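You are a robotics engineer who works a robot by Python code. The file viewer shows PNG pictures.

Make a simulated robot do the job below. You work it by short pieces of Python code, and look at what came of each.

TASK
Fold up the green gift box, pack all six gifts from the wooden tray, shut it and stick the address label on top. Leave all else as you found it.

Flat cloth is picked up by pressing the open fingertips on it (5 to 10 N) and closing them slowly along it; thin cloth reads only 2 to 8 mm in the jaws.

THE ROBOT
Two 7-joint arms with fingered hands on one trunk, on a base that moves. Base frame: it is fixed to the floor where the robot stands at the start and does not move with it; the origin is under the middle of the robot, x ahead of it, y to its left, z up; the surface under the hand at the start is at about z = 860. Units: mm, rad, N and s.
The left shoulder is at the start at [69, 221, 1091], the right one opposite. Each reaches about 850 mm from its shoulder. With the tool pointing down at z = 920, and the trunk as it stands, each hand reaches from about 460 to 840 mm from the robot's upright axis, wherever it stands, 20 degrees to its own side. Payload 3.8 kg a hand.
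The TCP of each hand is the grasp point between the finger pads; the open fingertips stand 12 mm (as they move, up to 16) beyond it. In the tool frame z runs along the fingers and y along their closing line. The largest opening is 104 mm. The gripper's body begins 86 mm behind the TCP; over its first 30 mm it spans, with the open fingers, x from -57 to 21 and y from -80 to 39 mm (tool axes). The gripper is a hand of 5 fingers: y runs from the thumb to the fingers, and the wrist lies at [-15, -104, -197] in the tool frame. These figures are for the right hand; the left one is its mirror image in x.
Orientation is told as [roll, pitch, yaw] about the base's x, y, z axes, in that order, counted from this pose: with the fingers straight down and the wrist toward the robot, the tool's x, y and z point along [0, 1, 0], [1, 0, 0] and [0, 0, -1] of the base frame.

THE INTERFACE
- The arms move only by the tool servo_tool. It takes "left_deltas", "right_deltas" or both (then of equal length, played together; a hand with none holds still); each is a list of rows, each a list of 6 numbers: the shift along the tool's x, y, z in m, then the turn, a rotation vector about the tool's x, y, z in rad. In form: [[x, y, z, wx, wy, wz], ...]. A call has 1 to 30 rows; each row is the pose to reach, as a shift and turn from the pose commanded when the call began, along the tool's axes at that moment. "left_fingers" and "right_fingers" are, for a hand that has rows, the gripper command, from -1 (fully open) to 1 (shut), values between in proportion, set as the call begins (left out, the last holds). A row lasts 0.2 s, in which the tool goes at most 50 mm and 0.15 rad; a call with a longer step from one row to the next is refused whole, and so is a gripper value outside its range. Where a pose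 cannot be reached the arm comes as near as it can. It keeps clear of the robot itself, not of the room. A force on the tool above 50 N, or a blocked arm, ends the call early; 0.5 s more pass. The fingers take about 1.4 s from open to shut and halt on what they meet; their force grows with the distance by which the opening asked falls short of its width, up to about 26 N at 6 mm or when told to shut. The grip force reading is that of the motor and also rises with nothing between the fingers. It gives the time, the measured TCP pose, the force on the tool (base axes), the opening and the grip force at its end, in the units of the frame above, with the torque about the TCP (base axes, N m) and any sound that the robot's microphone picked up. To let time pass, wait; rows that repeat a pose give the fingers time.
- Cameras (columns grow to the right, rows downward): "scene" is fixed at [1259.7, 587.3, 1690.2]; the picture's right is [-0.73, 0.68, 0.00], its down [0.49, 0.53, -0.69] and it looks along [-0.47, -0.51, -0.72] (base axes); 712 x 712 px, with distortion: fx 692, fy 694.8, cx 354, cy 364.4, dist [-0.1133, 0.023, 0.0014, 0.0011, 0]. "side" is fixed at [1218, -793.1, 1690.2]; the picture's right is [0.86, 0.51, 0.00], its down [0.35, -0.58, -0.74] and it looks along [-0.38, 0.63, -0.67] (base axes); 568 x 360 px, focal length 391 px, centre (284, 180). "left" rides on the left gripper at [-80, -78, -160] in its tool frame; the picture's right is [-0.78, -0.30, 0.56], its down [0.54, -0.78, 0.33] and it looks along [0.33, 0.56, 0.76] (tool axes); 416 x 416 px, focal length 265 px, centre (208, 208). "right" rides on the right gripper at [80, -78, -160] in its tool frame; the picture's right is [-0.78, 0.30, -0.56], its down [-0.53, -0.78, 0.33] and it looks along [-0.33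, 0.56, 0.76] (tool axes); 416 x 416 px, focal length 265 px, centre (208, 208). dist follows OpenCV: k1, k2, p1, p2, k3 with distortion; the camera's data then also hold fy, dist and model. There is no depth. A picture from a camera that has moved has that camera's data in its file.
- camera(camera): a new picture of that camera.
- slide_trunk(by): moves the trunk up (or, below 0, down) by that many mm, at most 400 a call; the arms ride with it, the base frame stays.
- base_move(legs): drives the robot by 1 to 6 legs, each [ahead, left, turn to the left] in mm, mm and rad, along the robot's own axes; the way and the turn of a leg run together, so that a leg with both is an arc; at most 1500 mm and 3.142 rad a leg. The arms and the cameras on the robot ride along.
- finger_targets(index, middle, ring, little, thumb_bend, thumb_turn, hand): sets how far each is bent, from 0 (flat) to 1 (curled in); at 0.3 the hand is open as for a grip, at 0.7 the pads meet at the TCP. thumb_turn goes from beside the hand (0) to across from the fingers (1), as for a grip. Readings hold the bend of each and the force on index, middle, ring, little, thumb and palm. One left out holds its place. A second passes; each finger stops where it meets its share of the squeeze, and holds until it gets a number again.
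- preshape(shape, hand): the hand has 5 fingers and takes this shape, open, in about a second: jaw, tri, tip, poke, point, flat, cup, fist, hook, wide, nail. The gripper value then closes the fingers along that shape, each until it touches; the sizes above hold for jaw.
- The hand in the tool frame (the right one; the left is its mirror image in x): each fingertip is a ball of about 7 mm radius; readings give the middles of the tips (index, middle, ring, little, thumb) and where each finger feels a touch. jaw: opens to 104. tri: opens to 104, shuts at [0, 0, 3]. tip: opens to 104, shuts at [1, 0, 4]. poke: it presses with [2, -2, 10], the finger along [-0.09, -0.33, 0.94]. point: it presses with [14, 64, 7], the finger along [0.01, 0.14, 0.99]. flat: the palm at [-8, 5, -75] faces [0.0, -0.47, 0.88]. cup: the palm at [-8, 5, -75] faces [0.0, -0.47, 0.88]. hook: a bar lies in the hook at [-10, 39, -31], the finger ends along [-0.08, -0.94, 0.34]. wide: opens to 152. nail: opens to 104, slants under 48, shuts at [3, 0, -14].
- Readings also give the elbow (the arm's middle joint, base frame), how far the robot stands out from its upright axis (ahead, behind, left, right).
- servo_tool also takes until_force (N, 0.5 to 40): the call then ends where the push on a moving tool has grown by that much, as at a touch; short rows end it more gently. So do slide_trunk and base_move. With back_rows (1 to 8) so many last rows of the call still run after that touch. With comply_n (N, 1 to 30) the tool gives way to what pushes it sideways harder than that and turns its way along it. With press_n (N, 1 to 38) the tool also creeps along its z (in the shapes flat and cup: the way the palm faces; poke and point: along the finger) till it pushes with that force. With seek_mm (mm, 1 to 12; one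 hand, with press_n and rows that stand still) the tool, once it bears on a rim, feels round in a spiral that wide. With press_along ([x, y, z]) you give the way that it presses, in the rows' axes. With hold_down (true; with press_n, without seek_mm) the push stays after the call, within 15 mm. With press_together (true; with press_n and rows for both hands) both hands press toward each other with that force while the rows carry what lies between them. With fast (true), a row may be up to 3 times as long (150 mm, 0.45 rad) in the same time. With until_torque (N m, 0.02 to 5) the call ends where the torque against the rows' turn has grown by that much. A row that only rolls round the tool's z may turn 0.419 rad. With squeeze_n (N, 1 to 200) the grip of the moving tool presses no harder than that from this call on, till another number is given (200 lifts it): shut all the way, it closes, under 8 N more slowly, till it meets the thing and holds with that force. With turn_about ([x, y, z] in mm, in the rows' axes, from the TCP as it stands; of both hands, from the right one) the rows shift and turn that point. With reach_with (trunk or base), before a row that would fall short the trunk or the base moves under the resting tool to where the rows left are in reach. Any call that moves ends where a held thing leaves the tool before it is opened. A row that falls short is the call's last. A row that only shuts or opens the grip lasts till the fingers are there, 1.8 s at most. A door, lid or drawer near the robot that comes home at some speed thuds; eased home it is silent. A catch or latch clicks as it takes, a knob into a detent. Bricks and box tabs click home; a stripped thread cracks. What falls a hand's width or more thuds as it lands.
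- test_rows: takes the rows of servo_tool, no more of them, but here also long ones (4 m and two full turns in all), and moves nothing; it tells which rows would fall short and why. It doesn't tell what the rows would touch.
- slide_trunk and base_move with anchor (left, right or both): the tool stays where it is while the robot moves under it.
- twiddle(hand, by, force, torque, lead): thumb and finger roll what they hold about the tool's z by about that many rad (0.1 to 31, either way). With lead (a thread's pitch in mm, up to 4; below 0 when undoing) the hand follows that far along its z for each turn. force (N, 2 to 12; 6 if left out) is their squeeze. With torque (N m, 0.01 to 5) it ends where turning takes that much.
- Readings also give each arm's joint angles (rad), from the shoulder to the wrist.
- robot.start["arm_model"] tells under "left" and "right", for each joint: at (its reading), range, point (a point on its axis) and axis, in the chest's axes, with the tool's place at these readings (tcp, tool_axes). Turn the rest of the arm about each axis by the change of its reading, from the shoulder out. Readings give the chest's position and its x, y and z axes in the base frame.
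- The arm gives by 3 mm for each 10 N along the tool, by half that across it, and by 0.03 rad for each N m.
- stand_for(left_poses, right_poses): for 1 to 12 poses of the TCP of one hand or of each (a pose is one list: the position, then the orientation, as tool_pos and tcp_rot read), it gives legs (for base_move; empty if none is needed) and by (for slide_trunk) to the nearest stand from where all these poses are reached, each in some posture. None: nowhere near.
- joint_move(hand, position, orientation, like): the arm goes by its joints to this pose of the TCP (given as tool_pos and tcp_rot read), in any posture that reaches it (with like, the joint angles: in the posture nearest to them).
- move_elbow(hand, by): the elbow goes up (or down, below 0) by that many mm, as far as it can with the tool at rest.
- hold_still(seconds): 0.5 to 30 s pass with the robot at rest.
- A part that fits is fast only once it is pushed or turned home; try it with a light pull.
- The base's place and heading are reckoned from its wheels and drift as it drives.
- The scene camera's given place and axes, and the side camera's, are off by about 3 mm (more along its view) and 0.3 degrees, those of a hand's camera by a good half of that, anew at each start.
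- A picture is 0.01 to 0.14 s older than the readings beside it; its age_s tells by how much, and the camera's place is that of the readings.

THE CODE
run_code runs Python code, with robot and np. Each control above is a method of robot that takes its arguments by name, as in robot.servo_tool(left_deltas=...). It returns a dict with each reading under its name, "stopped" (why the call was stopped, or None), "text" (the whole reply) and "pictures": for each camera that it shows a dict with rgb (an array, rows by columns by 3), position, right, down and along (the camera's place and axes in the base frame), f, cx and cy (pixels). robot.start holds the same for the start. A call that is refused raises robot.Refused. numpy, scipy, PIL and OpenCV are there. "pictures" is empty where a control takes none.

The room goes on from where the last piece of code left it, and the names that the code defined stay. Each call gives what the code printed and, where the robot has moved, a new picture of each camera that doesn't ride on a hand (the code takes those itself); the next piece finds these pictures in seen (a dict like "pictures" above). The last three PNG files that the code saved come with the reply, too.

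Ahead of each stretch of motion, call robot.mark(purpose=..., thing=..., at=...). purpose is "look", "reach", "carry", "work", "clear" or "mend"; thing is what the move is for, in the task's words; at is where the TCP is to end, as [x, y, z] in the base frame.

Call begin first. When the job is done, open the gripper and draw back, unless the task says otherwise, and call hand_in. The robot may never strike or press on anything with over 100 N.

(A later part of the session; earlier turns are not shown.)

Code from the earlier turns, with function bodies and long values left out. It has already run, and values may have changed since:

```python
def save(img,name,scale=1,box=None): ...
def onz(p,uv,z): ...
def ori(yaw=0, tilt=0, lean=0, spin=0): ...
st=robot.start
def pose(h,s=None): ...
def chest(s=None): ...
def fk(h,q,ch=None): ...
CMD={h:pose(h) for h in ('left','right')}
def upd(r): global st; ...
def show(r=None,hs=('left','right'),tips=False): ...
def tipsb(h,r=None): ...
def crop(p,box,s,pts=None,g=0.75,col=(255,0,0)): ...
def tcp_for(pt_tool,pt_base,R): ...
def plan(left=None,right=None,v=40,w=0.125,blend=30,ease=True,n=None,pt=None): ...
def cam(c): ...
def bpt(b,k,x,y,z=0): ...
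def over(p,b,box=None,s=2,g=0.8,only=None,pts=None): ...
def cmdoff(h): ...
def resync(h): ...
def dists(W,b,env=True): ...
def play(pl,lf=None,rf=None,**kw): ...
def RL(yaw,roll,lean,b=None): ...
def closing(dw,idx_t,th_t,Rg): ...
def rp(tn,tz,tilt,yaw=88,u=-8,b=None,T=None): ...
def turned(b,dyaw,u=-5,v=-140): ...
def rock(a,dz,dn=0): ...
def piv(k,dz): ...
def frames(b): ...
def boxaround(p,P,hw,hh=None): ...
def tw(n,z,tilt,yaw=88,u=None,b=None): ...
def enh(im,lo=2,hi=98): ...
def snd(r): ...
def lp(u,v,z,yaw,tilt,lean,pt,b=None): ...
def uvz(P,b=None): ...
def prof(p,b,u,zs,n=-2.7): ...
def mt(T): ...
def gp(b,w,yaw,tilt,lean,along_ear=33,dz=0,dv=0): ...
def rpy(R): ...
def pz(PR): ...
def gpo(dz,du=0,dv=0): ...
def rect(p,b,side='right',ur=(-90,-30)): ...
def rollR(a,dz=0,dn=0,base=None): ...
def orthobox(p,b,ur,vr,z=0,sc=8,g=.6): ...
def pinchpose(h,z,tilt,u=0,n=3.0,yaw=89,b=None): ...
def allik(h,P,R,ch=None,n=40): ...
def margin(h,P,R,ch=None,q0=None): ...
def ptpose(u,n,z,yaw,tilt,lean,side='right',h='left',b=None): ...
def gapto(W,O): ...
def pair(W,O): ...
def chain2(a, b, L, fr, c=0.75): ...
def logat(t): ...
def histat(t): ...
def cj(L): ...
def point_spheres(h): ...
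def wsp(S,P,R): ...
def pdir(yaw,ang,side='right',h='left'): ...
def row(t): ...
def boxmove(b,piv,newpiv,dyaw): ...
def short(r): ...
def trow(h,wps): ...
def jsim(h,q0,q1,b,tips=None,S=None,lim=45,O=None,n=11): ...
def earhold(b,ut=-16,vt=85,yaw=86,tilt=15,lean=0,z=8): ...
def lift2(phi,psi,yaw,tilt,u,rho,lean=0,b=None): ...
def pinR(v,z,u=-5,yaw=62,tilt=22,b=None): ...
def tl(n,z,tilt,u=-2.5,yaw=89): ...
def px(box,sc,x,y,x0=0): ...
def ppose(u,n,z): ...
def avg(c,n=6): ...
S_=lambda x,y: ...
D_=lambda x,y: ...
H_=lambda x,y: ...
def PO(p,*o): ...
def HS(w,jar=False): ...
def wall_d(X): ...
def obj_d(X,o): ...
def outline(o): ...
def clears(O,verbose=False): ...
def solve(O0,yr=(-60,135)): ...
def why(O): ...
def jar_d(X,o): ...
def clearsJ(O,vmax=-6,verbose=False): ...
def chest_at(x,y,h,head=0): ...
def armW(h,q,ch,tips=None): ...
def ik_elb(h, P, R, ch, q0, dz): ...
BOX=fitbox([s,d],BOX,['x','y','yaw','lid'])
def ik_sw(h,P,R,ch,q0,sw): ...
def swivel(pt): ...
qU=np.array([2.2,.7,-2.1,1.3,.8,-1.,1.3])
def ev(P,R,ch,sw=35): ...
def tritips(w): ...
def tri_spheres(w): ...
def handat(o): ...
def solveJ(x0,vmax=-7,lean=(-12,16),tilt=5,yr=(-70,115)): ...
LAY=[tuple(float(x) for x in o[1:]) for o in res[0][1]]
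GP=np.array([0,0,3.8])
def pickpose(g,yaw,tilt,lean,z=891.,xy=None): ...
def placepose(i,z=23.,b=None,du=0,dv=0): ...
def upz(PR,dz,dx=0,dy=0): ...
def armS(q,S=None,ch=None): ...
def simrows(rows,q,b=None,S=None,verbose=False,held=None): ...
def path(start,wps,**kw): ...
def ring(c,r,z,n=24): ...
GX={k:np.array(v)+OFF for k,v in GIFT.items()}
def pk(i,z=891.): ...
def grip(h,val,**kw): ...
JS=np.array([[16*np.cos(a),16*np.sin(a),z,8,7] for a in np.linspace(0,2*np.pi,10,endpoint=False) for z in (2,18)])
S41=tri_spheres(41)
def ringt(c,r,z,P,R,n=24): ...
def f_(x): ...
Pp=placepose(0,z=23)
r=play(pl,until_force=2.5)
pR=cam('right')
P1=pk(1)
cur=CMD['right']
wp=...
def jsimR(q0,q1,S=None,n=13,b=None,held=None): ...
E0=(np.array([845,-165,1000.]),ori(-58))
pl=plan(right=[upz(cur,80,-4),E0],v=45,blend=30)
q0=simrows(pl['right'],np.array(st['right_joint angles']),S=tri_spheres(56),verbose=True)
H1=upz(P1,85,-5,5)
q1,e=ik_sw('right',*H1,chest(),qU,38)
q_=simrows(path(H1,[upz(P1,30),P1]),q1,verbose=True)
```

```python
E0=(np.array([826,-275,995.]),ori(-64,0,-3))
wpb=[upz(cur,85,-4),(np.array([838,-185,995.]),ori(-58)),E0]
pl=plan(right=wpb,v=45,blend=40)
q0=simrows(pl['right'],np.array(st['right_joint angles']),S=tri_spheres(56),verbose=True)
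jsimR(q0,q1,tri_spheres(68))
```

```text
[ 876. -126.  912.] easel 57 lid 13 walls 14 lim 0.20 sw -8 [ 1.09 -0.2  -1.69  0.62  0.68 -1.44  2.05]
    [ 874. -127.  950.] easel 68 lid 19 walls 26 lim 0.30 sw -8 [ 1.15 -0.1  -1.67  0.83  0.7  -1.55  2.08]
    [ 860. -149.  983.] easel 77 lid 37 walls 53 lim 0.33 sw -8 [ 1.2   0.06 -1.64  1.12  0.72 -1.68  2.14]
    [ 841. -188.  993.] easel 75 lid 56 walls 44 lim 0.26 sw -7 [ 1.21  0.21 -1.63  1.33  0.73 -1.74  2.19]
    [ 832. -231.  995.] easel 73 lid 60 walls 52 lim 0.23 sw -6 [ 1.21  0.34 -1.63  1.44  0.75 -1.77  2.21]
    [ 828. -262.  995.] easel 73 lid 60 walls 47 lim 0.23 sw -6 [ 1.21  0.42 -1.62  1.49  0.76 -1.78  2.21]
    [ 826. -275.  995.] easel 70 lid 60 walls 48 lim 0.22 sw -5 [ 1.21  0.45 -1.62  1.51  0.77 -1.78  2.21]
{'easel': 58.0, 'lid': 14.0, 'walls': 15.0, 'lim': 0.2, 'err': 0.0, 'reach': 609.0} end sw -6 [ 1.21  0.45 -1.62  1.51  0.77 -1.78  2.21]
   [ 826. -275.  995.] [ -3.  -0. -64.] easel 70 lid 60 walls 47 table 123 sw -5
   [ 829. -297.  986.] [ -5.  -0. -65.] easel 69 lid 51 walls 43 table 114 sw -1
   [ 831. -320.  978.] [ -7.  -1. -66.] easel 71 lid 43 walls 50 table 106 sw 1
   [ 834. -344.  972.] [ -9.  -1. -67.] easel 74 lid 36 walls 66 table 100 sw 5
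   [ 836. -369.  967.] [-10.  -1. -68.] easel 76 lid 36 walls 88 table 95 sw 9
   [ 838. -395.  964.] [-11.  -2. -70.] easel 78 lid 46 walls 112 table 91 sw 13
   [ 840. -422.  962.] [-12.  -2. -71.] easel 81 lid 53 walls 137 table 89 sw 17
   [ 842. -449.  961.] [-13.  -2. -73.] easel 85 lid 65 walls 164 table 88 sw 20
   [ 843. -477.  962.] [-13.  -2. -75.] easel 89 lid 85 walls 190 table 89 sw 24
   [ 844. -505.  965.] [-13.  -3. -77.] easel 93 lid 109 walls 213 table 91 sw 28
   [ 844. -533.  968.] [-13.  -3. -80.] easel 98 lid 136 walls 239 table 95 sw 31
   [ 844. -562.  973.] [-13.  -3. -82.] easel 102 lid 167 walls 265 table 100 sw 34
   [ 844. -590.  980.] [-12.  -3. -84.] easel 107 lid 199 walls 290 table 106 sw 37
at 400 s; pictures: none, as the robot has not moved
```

```python
robot.mark(purpose='clear',thing='plum jar (gift)',at=[float(x) for x in upz(cur,85,-4)[0].round()])
r=grip('right',-0.06);show(r,('right',))
assert r['right_grip_width']>48
robot.mark(purpose='reach',thing='green jar (gift)',at=[float(x) for x in P1[0].round()])
r=play(pl);show(r,('right',))
assert r['stopped'] is None
pA=cam('right');save(over(pA,BOX,s=2),'b.png')
def jmove(h,PR,like):
    r=upd(robot.joint_move(hand=h,position=[float(x) for x in PR[0]],orientation=[float(x) for x in rpy(PR[1])],like=[float(x) for x in like]));CMD[h]=(np.array(PR[0],float),PR[1]);return r
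jsimR(st['right_joint angles'],q1,tri_spheres(68),n=6)
r=jmove('right',H1,q1);show(r,('right',));print(cmdoff('right'))
pR=avg('right',3);save(crop(pR,(60,150,300,400),4,pts=np.vstack([ring(GX[k],21.5,900) for k in ('green','amber','red')])),'a.png')
```

```text
t 401.4 stopped None | sound []
  right pos [877.6, -126.1, 891.6] rot [0.001, 0.001, -0.974] F [1.2, -0.4, -0.4] w 55.3 ff [0.1, 0.0, 0.1, 0.1, 0.1, 0.1] q [ 1.05 -0.29 -1.7   0.44  0.67 -1.35  2.01] elb [ 586. -244. 1234.]
t 403.2 stopped None | sound []
  right pos [824.3, -276.5, 995.8] rot [-0.055, 0.0, -1.115] F [-0.6, -0.3, 0.2] w 55.3 ff [0.1, 0.1, 0.0, 0.0, 0.0, 0.0] q [ 1.16  0.45 -1.56  1.51  0.72 -1.81  2.18] elb [ 605. -456. 1263.]
   [ 824. -276.  996.] [ -3.  -0. -64.] easel 69 lid 61 walls 48 table 124 sw -8
   [ 830. -328.  975.] [ -8.  -1. -65.] easel 69 lid 42 walls 54 table 103 sw 0
   [ 835. -388.  963.] [-11.  -1. -69.] easel 74 lid 42 walls 104 table 90 sw 10
   [ 840. -453.  960.] [-13.  -2. -73.] easel 83 lid 65 walls 167 table 87 sw 20
   [ 843. -521.  966.] [-14.  -3. -78.] easel 94 lid 122 walls 226 table 92 sw 29
   [ 844. -591.  980.] [-12.  -3. -84.] easel 107 lid 199 walls 290 table 106 sw 37
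t 404.9 stopped None | sound []
  right pos [844.7, -590.4, 979.7] rot [-0.209, -0.058, -1.467] F [-0.6, 0.1, 0.3] w 55.6 ff [0.1, 0.0, 0.0, 0.0, 0.1, 0.1] q [ 1.52  0.71 -2.2   1.09  1.22 -1.39  1.96] elb [ 585. -529. 1349.]
[-1.23 -0.03  0.24]
at 405 s; pictures: scene, side, b.png, a.png
```

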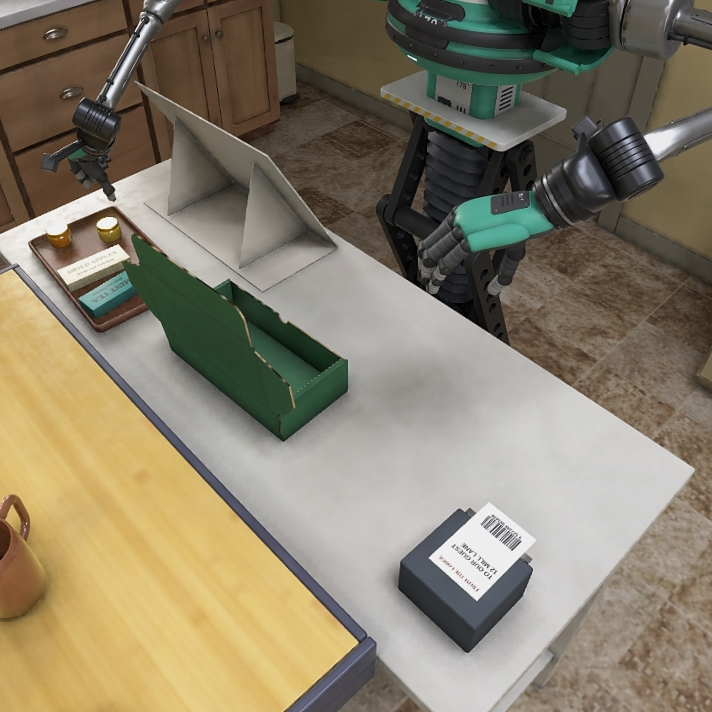

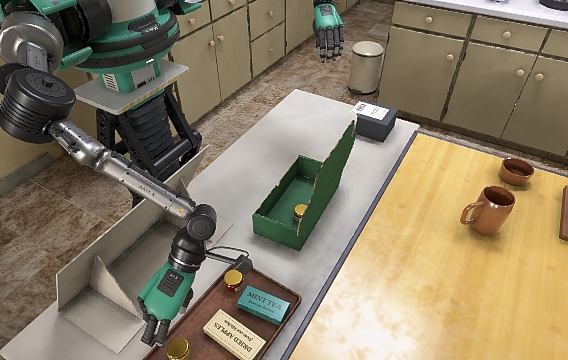

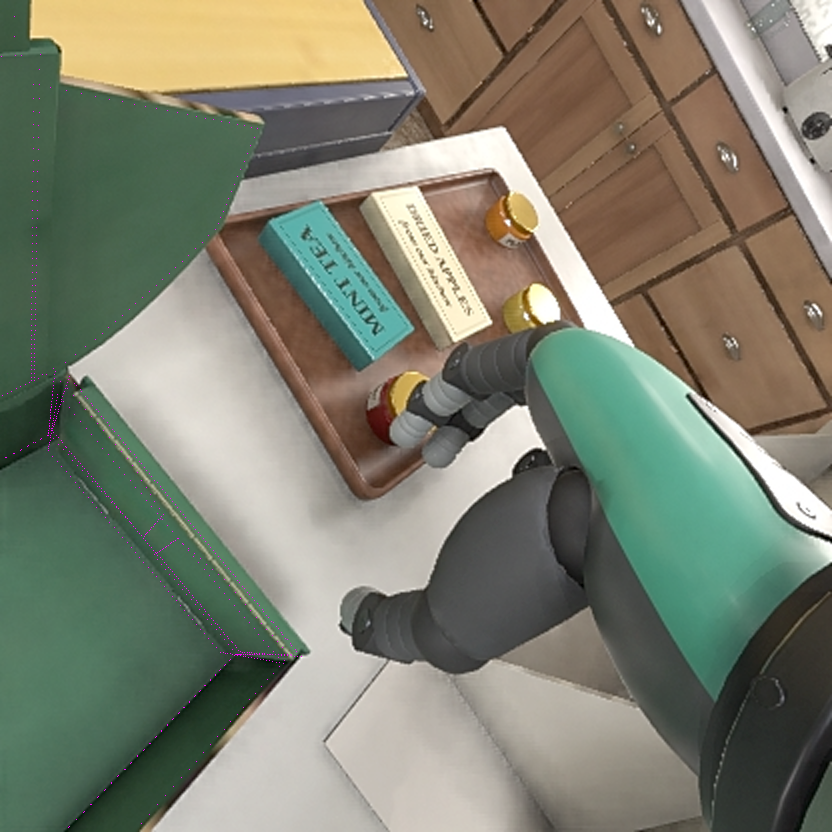

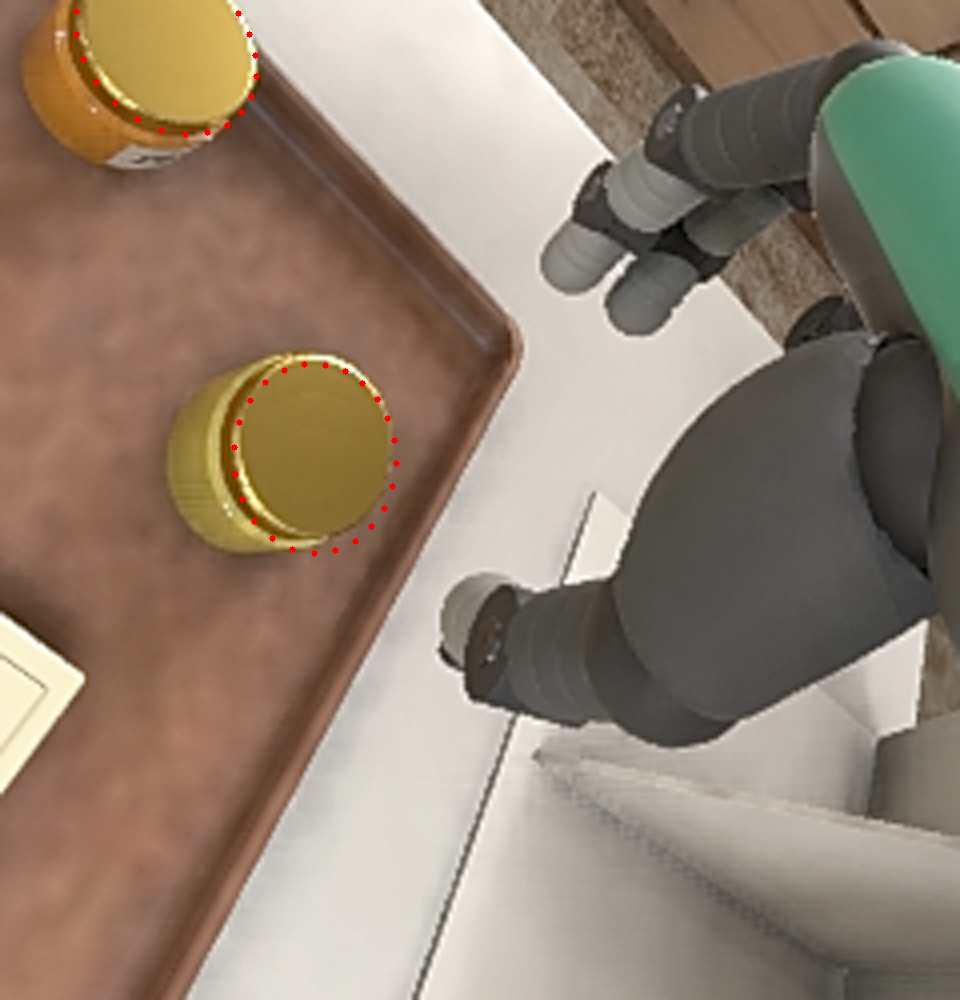

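```python
resync('right')
c1=onz(pR,px((60,150,300,400),4,312,446),900);print(c1,GX['green'])
GX['green']=(c1[:2]*.7+GX['green']*.3)
P1=pk(1,z=892)
pl=plan(right=[upz(P1,35),P1],v=30,blend=20)
q_=simrows(pl['right'],np.array(st['right_joint angles']))
r=play(pl,rf=-0.3);show(r,('right',));print(tipsb('right').round(1))
assert r['stopped'] is None and max(r['right_finger forces'])<.6
r=grip('right',1,squeeze_n=12);show(r,('right',));print(r['right_fingertips'],r['right_touch'])
pR=cam('right');save(crop(pR,(100,130,330,380),4,pts=np.vstack([ring(GX['green'],21.5,900),tipsb('right')])),'a.png')
```

```text
[ 851.05 -596.4   900.  ] [ 848.16 -595.68]
{'easel': 46.0, 'lid': 178.0, 'walls': 242.0, 'lim': 0.37, 'err': 0.0, 'reach': 605.0} end sw 37 [ 1.26  0.51 -2.17  0.67  1.27 -1.23  1.88]
t 406.0 stopped None | sound []
  right pos [851.4, -594.9, 895.5] rot [-0.213, -0.058, -1.477] F [0.3, 0.3, -1.1] w 67.6 ff [0.1, 0.1, 0.1, 0.0, 0.0, 0.0] q [ 1.25  0.51 -2.14  0.67  1.25 -1.24  1.88] elb [ 600. -474. 1274.]
[[ 862.7 -635.9  892.1]
 [ 846.9 -637.1  895.8]
 [ 837.8 -585.9  955.2]
 [ 828.4 -583.9  962.3]
 [ 846.7 -552.8  889.7]]
t 407.7 stopped None | sound []
  right pos [853.1, -595.9, 896.1] rot [-0.21, -0.062, -1.478] F [0.1, 0.0, 1.1] w 37.5 ff [1.7, 2.6, 0.1, 0.1, 4.8, 0.1] q [ 1.25  0.52 -2.14  0.68  1.25 -1.24  1.88] elb [ 600. -478. 1276.]
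[[8.5, 23.1, 4.3], [-9.6, 24.9, 4.3], [-25.2, -6.9, -57.3], [-36.3, -7.2, -63.5], [-0.6, -28.5, 2.6]] [[6.8, 17.8, 6.4], [-8.6, 19.6, 4.5], None, None, [0.3, -23.6, 6.1]]
at 408 s; pictures: scene, side, a.png
```

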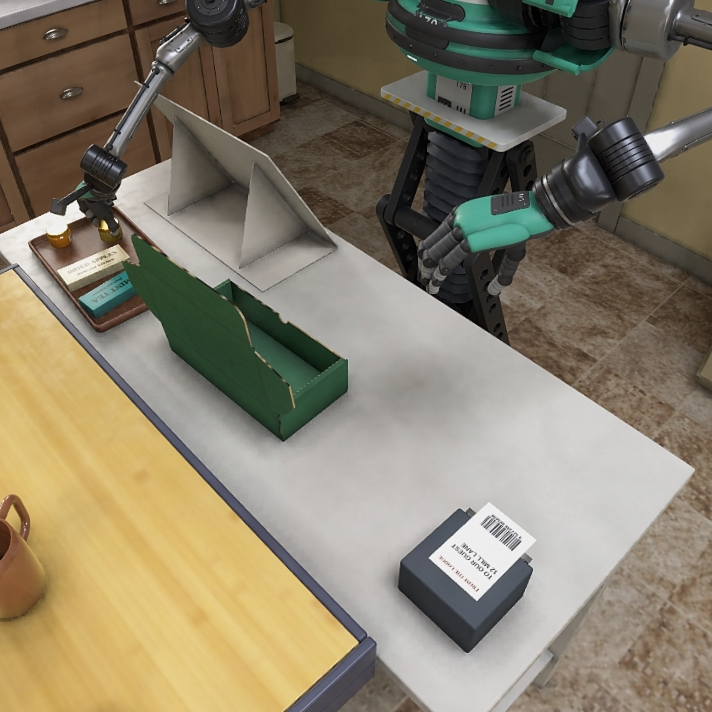

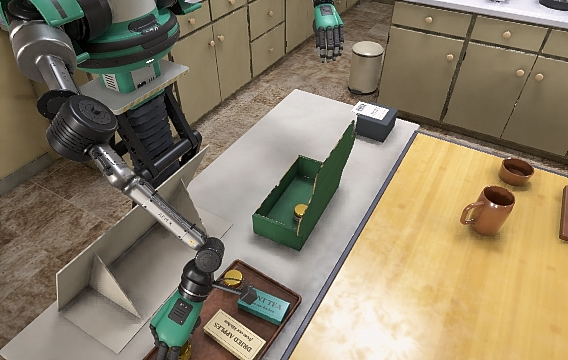

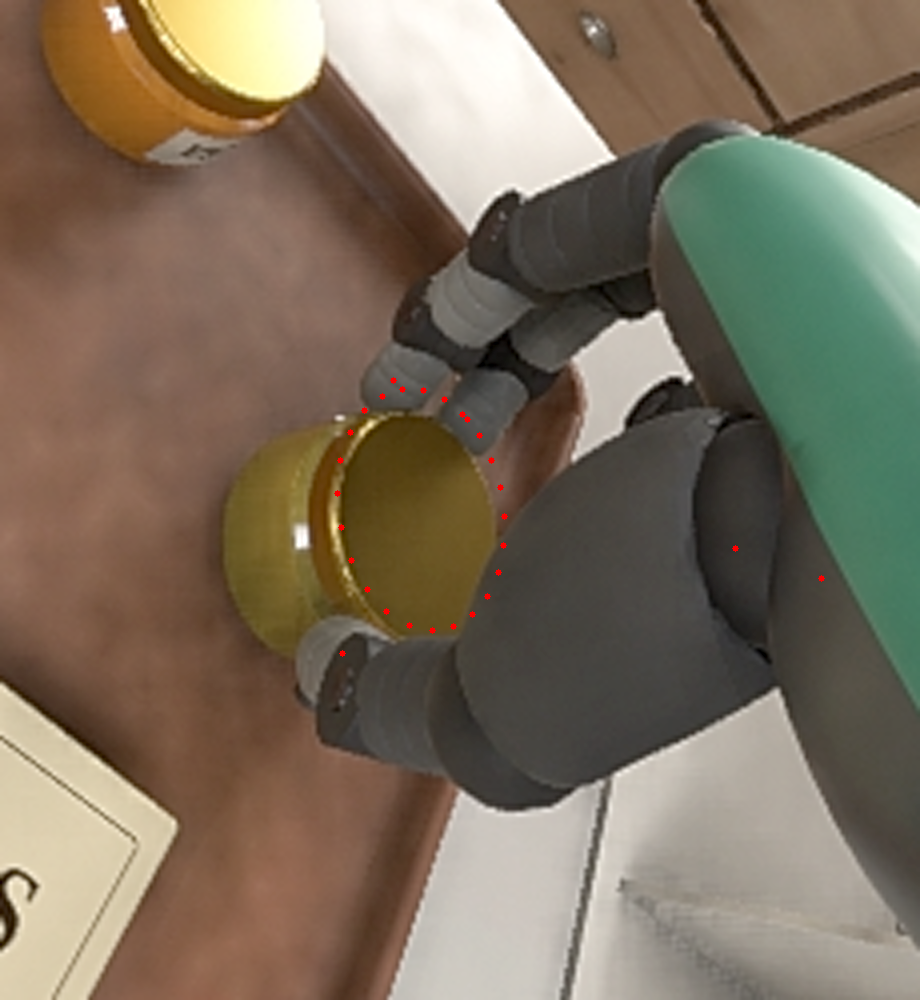

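```python
pR=avg('right',4);bq=(150,200,250,310)
save(crop(pR,bq,9,pts=tipsb('right'),g=.7),'a.png');print(tipsb('right').round(1))
r=robot.test_rows(right_deltas=[[0,0,0,0,0,0]]);print(r['text'][:400])
```

```text
[[ 862.7 -618.5  891.6]
 [ 845.2 -621.7  895.4]
 [ 839.5 -586.4  956.8]
 [ 829.9 -586.5  965.2]
 [ 849.4 -567.8  891.9]]
every row is in reach
right fingertips at the last pose, as now bent (base frame): [[861.0, -618.0, 891.0], [844.0, -622.0, 895.0], [838.0, -587.0, 956.0], [827.0, -586.0, 964.0], [848.0, -567.0, 891.0]]
at 408 s; pictures: scene, side, a.png
```

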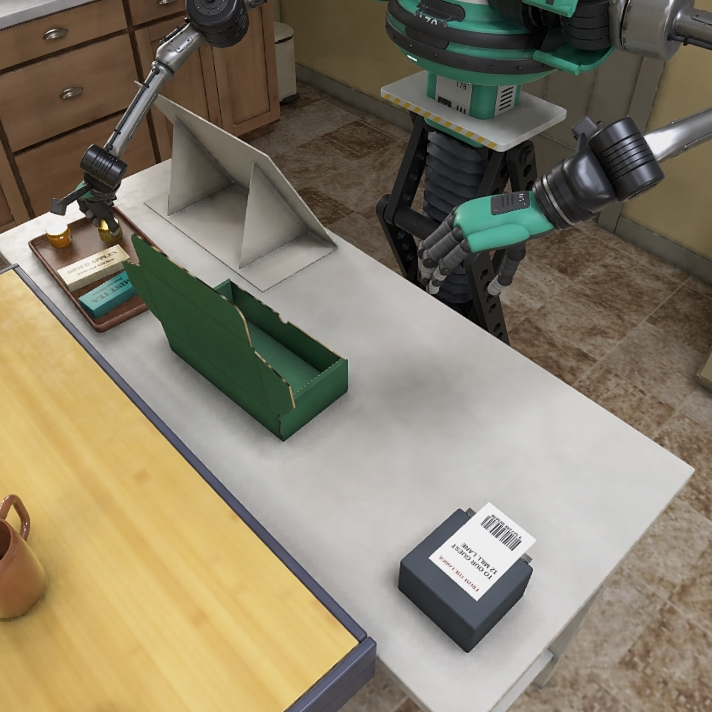

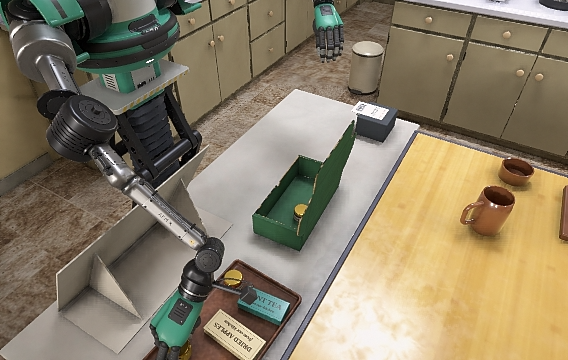

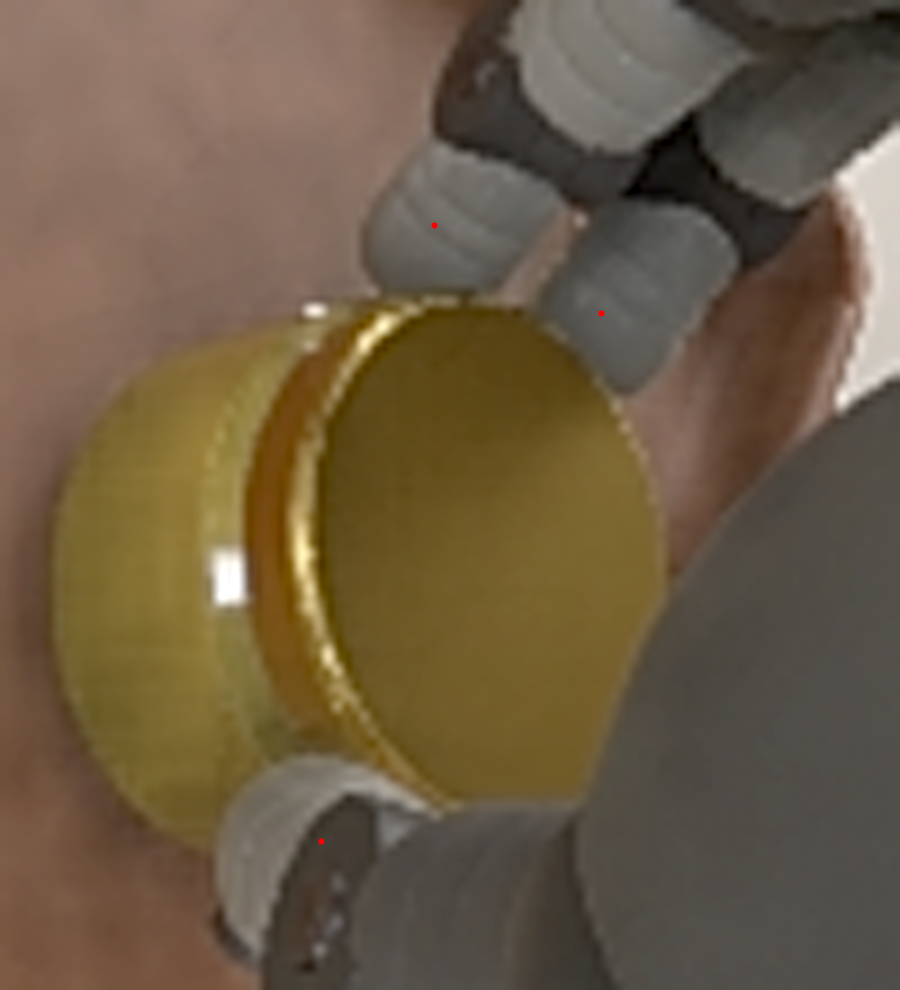

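```python
print(resync('right'))
robot.mark(purpose='carry',thing='green jar (gift)',at=[float(x) for x in placepose(1)[0].round()])
cur=CMD['right']
pl=plan(right=[upz(cur,22)],n=2)
r=play(pl);show(r,('right',));print(r['right_fingertips'],r['right_touch'])
pR=avg('right',3);save(crop(pR,bq,8,pts=tipsb('right'),g=.7),'a.png')
Pp=placepose(1,z=26);H=upz(Pp,100,8,5);print(Pp[0])
wp=[upz(cur,70),(np.array([842,-480,980.]),ori(-72,3.5,-12)),(np.array([826,-300,997.]),ori(-50,3.5,-12)),H]
pl=plan(right=wp,v=45,blend=50)
q_=simrows(pl['right'],np.array(st['right_joint angles']),S=S41,held=JS,verbose=True)
q_=simrows(path(H,[upz(Pp,40,4,3),Pp]),q_,S=tri_spheres(52),verbose=True)
```

```text
[-1.7  0.2 -0.8]
t 408.6 stopped None | sound []
  right pos [851.7, -595.9, 917.3] rot [-0.209, -0.061, -1.476] F [0.3, 0.8, -0.7] w 34.2 ff [4.8, 6.0, 0.1, 0.0, 10.2, 0.0] q [ 1.32  0.58 -2.14  0.8   1.22 -1.29  1.91] elb [ 597. -492. 1298.]
[[8.0, 23.4, 3.5], [-8.4, 23.8, 4.4], [-24.7, -6.0, -64.0], [-35.9, -6.2, -69.2], [0.9, -27.6, 2.9]] [[7.4, 18.6, 4.5], [-7.7, 19.9, 3.8], None, None, [-0.3, -23.1, 4.5]]
[ 831.19 -180.34  892.71]
    [ 851. -596.  937.] easel 73 lid 189 walls 265 lim 0.43 sw 32 [ 1.37  0.61 -2.14  0.87  1.21 -1.32  1.92]
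    [ 849. -572.  964.] easel 91 lid 171 walls 264 lim 0.42 sw 30 [ 1.46  0.67 -2.15  1.06  1.18 -1.39  1.97]
    [ 846. -529.  974.] easel 96 lid 132 walls 236 lim 0.41 sw 28 [ 1.51  0.67 -2.16  1.22  1.14 -1.43  2.02]
    [ 842. -485.  979.] easel 95 lid 100 walls 204 lim 0.41 sw 26 [ 1.54  0.64 -2.16  1.33  1.11 -1.46  2.06]
    [ 839. -441.  984.] easel 88 lid 79 walls 165 lim 0.41 sw 25 [ 1.55  0.6  -2.16  1.42  1.09 -1.49  2.09]
    [ 835. -397.  988.] easel 81 lid 59 walls 127 lim 0.42 sw 24 [ 1.56  0.54 -2.15  1.48  1.07 -1.51  2.11]
    [ 831. -353.  992.] easel 75 lid 57 walls 94 lim 0.43 sw 23 [ 1.56  0.47 -2.14  1.51  1.06 -1.53  2.11]
    [ 828. -308.  995.] easel 71 lid 69 walls 61 lim 0.44 sw 22 [ 1.56  0.39 -2.12  1.52  1.05 -1.54  2.11]
    [ 830. -264.  996.] easel 77 lid 69 walls 32 lim 0.46 sw 21 [ 1.54  0.3  -2.09  1.48  1.03 -1.55  2.08]
    [ 835. -220.  994.] easel 93 lid 60 walls 30 lim 0.46 sw 19 [ 1.51  0.2  -2.06  1.41  1.01 -1.55  2.03]
    [ 838. -189.  993.] easel 100 lid 53 walls 38 lim 0.47 sw 18 [ 1.49  0.12 -2.05  1.35  1.   -1.53  1.99]
    [ 839. -175.  993.] easel 103 lid 51 walls 43 lim 0.48 sw 18 [ 1.48  0.08 -2.05  1.32  1.   -1.53  1.97]
{'easel': 72.0, 'lid': 51.0, 'walls': 31.0, 'lim': 0.41, 'err': 0.0, 'reach': 587.0} end sw 19 [ 1.48  0.08 -2.05  1.32  1.   -1.53  1.97]
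    [ 837. -176.  959.] easel 79 lid 48 walls 21 lim 0.46 sw 18 [ 1.42  0.05 -2.08  1.25  0.97 -1.48  1.99]
    [ 834. -178.  926.] easel 56 lid 48 walls 6 lim 0.42 sw 18 [ 1.35  0.02 -2.11  1.17  0.94 -1.43  2.  ]
    [ 831. -180.  893.] easel 34 lid 50 walls 3 lim 0.39 sw 18 [ 1.28 -0.01 -2.14  1.08  0.91 -1.38  2.  ]
{'easel': 34.0, 'lid': 49.0, 'walls': 3.0, 'lim': 0.39, 'err': 0.0, 'reach': 563.0} end sw 19 [ 1.28 -0.01 -2.14  1.08  0.91 -1.38  2.  ]
at 409 s; pictures: scene, side, a.png
```

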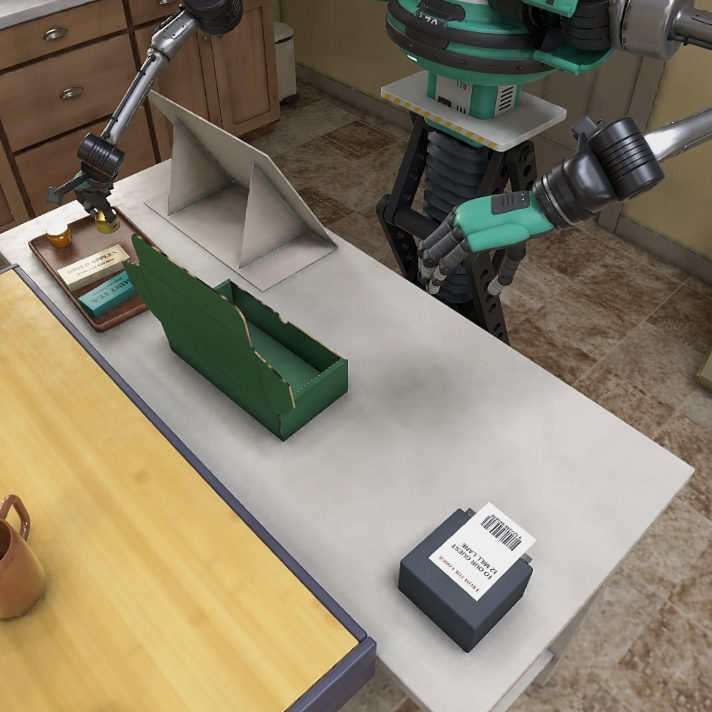

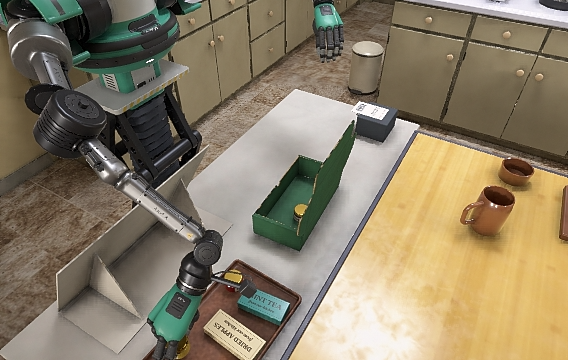

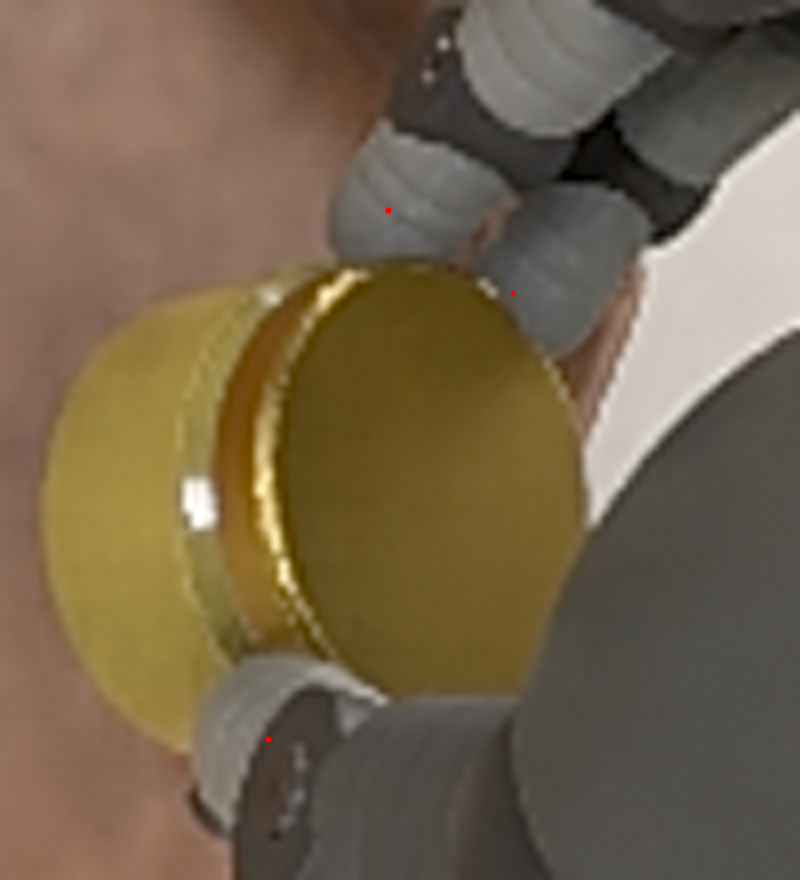

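```python
r=play(pl);show(r,('right',))
pR=avg('right',3);save(over(pR,BOX,s=2.4,g=.65),'a.png')
```

```text
t 411.5 stopped None | sound []
  right pos [836.6, -174.4, 994.2] rot [-0.211, -0.052, -0.615] F [0.4, -0.5, -0.1] w 34.0 ff [5.5, 6.5, 0.0, 0.0, 11.6, 0.0] q [ 1.47  0.1  -2.03  1.34  0.98 -1.54  1.96] elb [ 641. -356. 1336.]
at 411 s; pictures: scene, side, a.png
```

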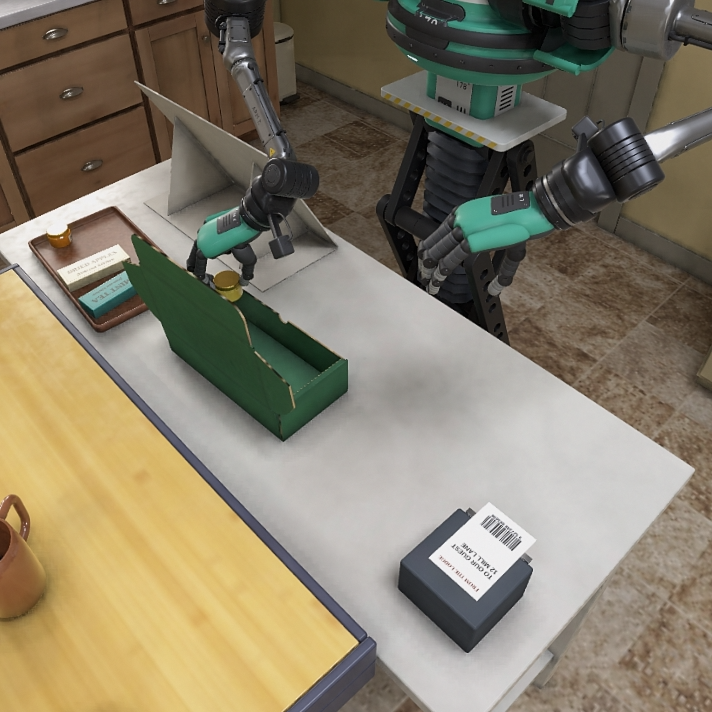

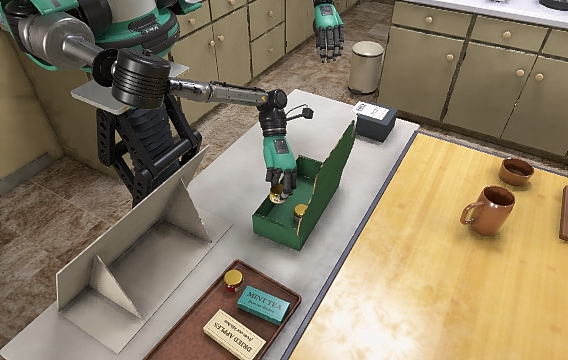

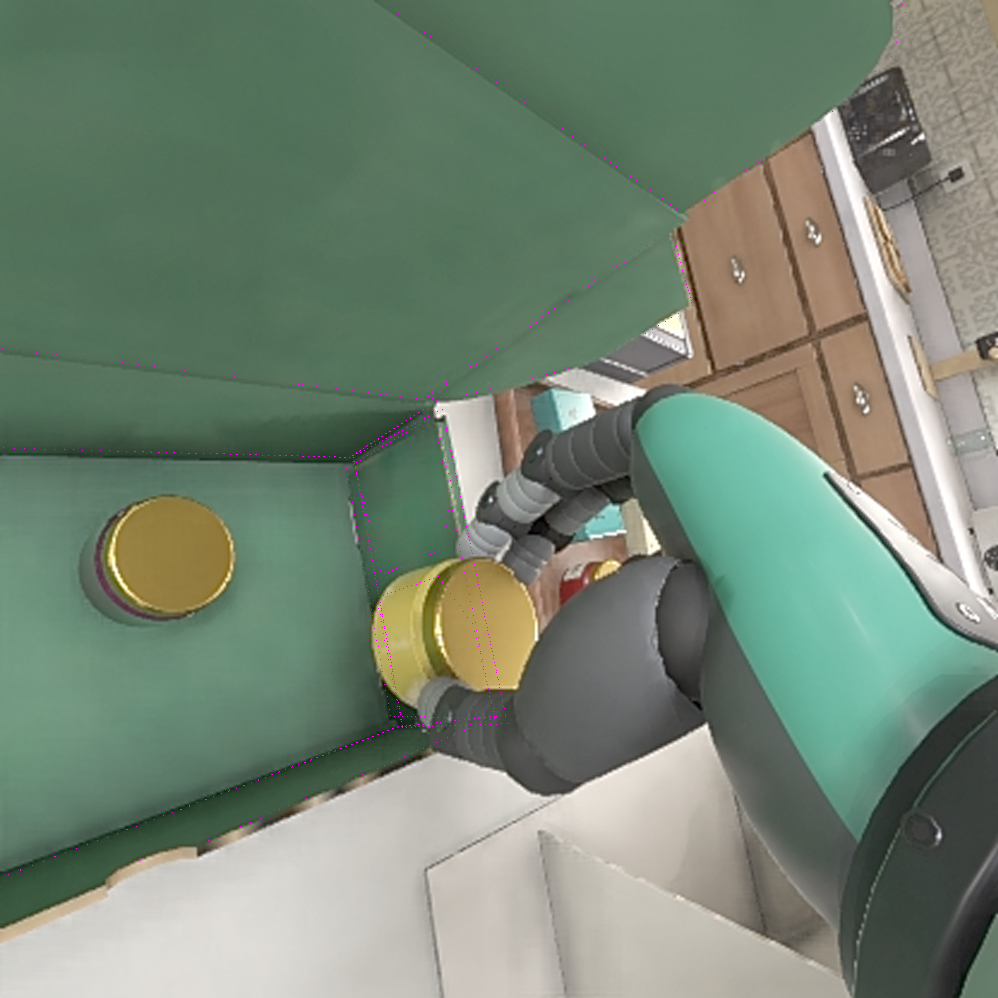

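```python
J0c=uvz(onz(pR,px((0,0,416,416),2.4,170,555),894))[0];print(J0c)
PLACED=[J0c[:2]]
def jgap(W,placed,r=23,top=32):
    X=uvz(W[:,:3]);o=[]
    for c_ in placed:
        dr=np.maximum(np.hypot(X[:,0]-c_[0],X[:,1]-c_[1])-r,0);dz=np.maximum(X[:,2]-top,0);o.append(round(float((np.hypot(dr,dz)-W[:,3]).min()),1))
    return o
def lay(u,v,yaw,lean,tilt,z=28,b=None):
    b=b or BOX;R=ori(yaw+b['yaw'],tilt,lean);return tcp_for(GP,bpt(b,'base',u,v,z),R),R
def laychk(L,placed,w=52,z=28):
    W=wsp(tri_spheres(w),*lay(*L,z=z));D=dists(W,BOX)
    print(np.round(L,1),{k:round(float(D[k].min()),1) for k in('front','back','ir','sr','lid','wr')},'jars',jgap(W,placed),'c-c',[round(float(np.hypot(L[0]-c_[0],L[1]-c_[1])),1) for c_ in placed])
L1=list(LAY[1])
for du,dv in[(0,0),(2,2),(3,0),(1,0)]:
    laychk([L1[0]+du,L1[1]+dv]+L1[2:],PLACED)
pp=PLACED+[np.array([L1[0]+2,L1[1]])]
laychk(LAY[2],pp);pp.append(np.array(LAY[2][:2]));laychk(LAY[3],pp)
```

```text
[ 20.8 -29.6  31. ]
[-28.7 -83.9 -40.3 -12.    3.5] {'front': 3.6, 'back': 49.5, 'ir': 3.1, 'sr': 5.9, 'lid': 50.0, 'wr': 55.6} jars [41.2] c-c [73.4]
[-26.7 -81.9 -40.3 -12.    3.5] {'front': 5.6, 'back': 47.5, 'ir': 5.1, 'sr': 7.9, 'lid': 48.0, 'wr': 54.0} jars [38.8] c-c [70.6]
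[-25.7 -83.9 -40.3 -12.    3.5] {'front': 6.6, 'back': 46.5, 'ir': 3.1, 'sr': 5.9, 'lid': 47.0, 'wr': 52.7} jars [40.6] c-c [71.5]
[-27.7 -83.9 -40.3 -12.    3.5] {'front': 4.6, 'back': 48.5, 'ir': 3.1, 'sr': 5.9, 'lid': 49.0, 'wr': 54.7} jars [41.0] c-c [72.8]
[-32.9 -32.   55.1  14.   -5. ] {'front': 3.2, 'back': 32.3, 'ir': 53.6, 'sr': 56.0, 'lid': 29.3, 'wr': 67.7} jars [3.7, 6.3] c-c [53.7, 52.2]
[ 22.2 -94.8  44.9 -12.    1.7] {'front': 32.5, 'back': 4.9, 'ir': 3.5, 'sr': 7.7, 'lid': 5.5, 'wr': 20.5} jars [7.1, 7.8, 48.7] c-c [65.2, 50.1, 83.5]
at 411 s; pictures: none, as the robot has not moved
```

```python
print(resync('right'))
Pp=lay(-27.2,-82.4,*L1[2:],z=28);print(Pp[0])
pl=plan(right=[upz(Pp,45,3,2),upz(Pp,6)],v=28,blend=20)
q_=simrows(pl['right'],np.array(st['right_joint angles']),S=S41,verbose=True)
r=play(pl);show(r,('right',))
assert r['stopped'] is None
pl=plan(right=[upz(Pp,-7)],n=4,ease=False)
r=play(pl,until_force=2.5);show(r,('right',));print(resync('right'),uvz(pose('right')[0]))
pR=cam('right');save(over(pR,BOX,s=2.2,g=.6),'a.png')
```

```text
[ 1.2 -1.6 -0.7]
[ 832.53 -178.74  894.71]
    [ 837. -176.  984.] easel 95 lid 52 walls 44 lim 0.48 sw 17 [ 1.46  0.09 -2.04  1.31  0.97 -1.52  1.96]
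    [ 837. -176.  965.] easel 82 lid 51 walls 28 lim 0.47 sw 17 [ 1.42  0.07 -2.05  1.27  0.96 -1.5   1.98]
    [ 836. -177.  944.] easel 67 lid 50 walls 16 lim 0.45 sw 17 [ 1.38  0.05 -2.08  1.22  0.93 -1.47  1.98]
    [ 834. -178.  922.] easel 52 lid 50 walls 9 lim 0.43 sw 17 [ 1.33  0.02 -2.09  1.16  0.91 -1.44  1.99]
    [ 833. -178.  907.] easel 42 lid 50 walls 7 lim 0.41 sw 17 [ 1.3   0.01 -2.11  1.11  0.9  -1.41  1.99]
    [ 833. -179.  901.] easel 38 lid 50 walls 6 lim 0.40 sw 17 [ 1.28 -0.   -2.11  1.09  0.9  -1.4   1.99]
{'easel': 39.0, 'lid': 51.0, 'walls': 7.0, 'lim': 0.4, 'err': 0.0, 'reach': 560.0} end sw 17 [ 1.28 -0.   -2.11  1.09  0.9  -1.4   1.99]
t 413.1 stopped None | sound []
  right pos [832.3, -179.4, 900.4] rot [-0.208, -0.063, -0.612] F [-0.2, 1.0, -0.5] w 34.0 ff [5.4, 6.5, 0.0, 0.0, 11.7, 0.1] q [ 1.26  0.03 -2.06  1.12  0.84 -1.43  1.98] elb [ 624. -336. 1269.]
t 414.4 stopped stopped in row 4 (right hand): the force on the tool changed by as much as was asked; the commanded pose now lies on the row's line, as far along as the tool got | sound []
  right pos [832.3, -179.2, 893.7] rot [-0.207, -0.059, -0.612] F [0.3, -0.2, -0.3] w 34.3 ff [4.8, 6.6, 0.0, 0.1, 12.2, 0.0] q [ 1.24  0.02 -2.06  1.09  0.83 -1.42  1.98] elb [ 623. -333. 1264.]
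[0.5 0.7 0.8] [[-27.1 -82.1  30.7]]
at 414 s; pictures: scene, side, a.png
```

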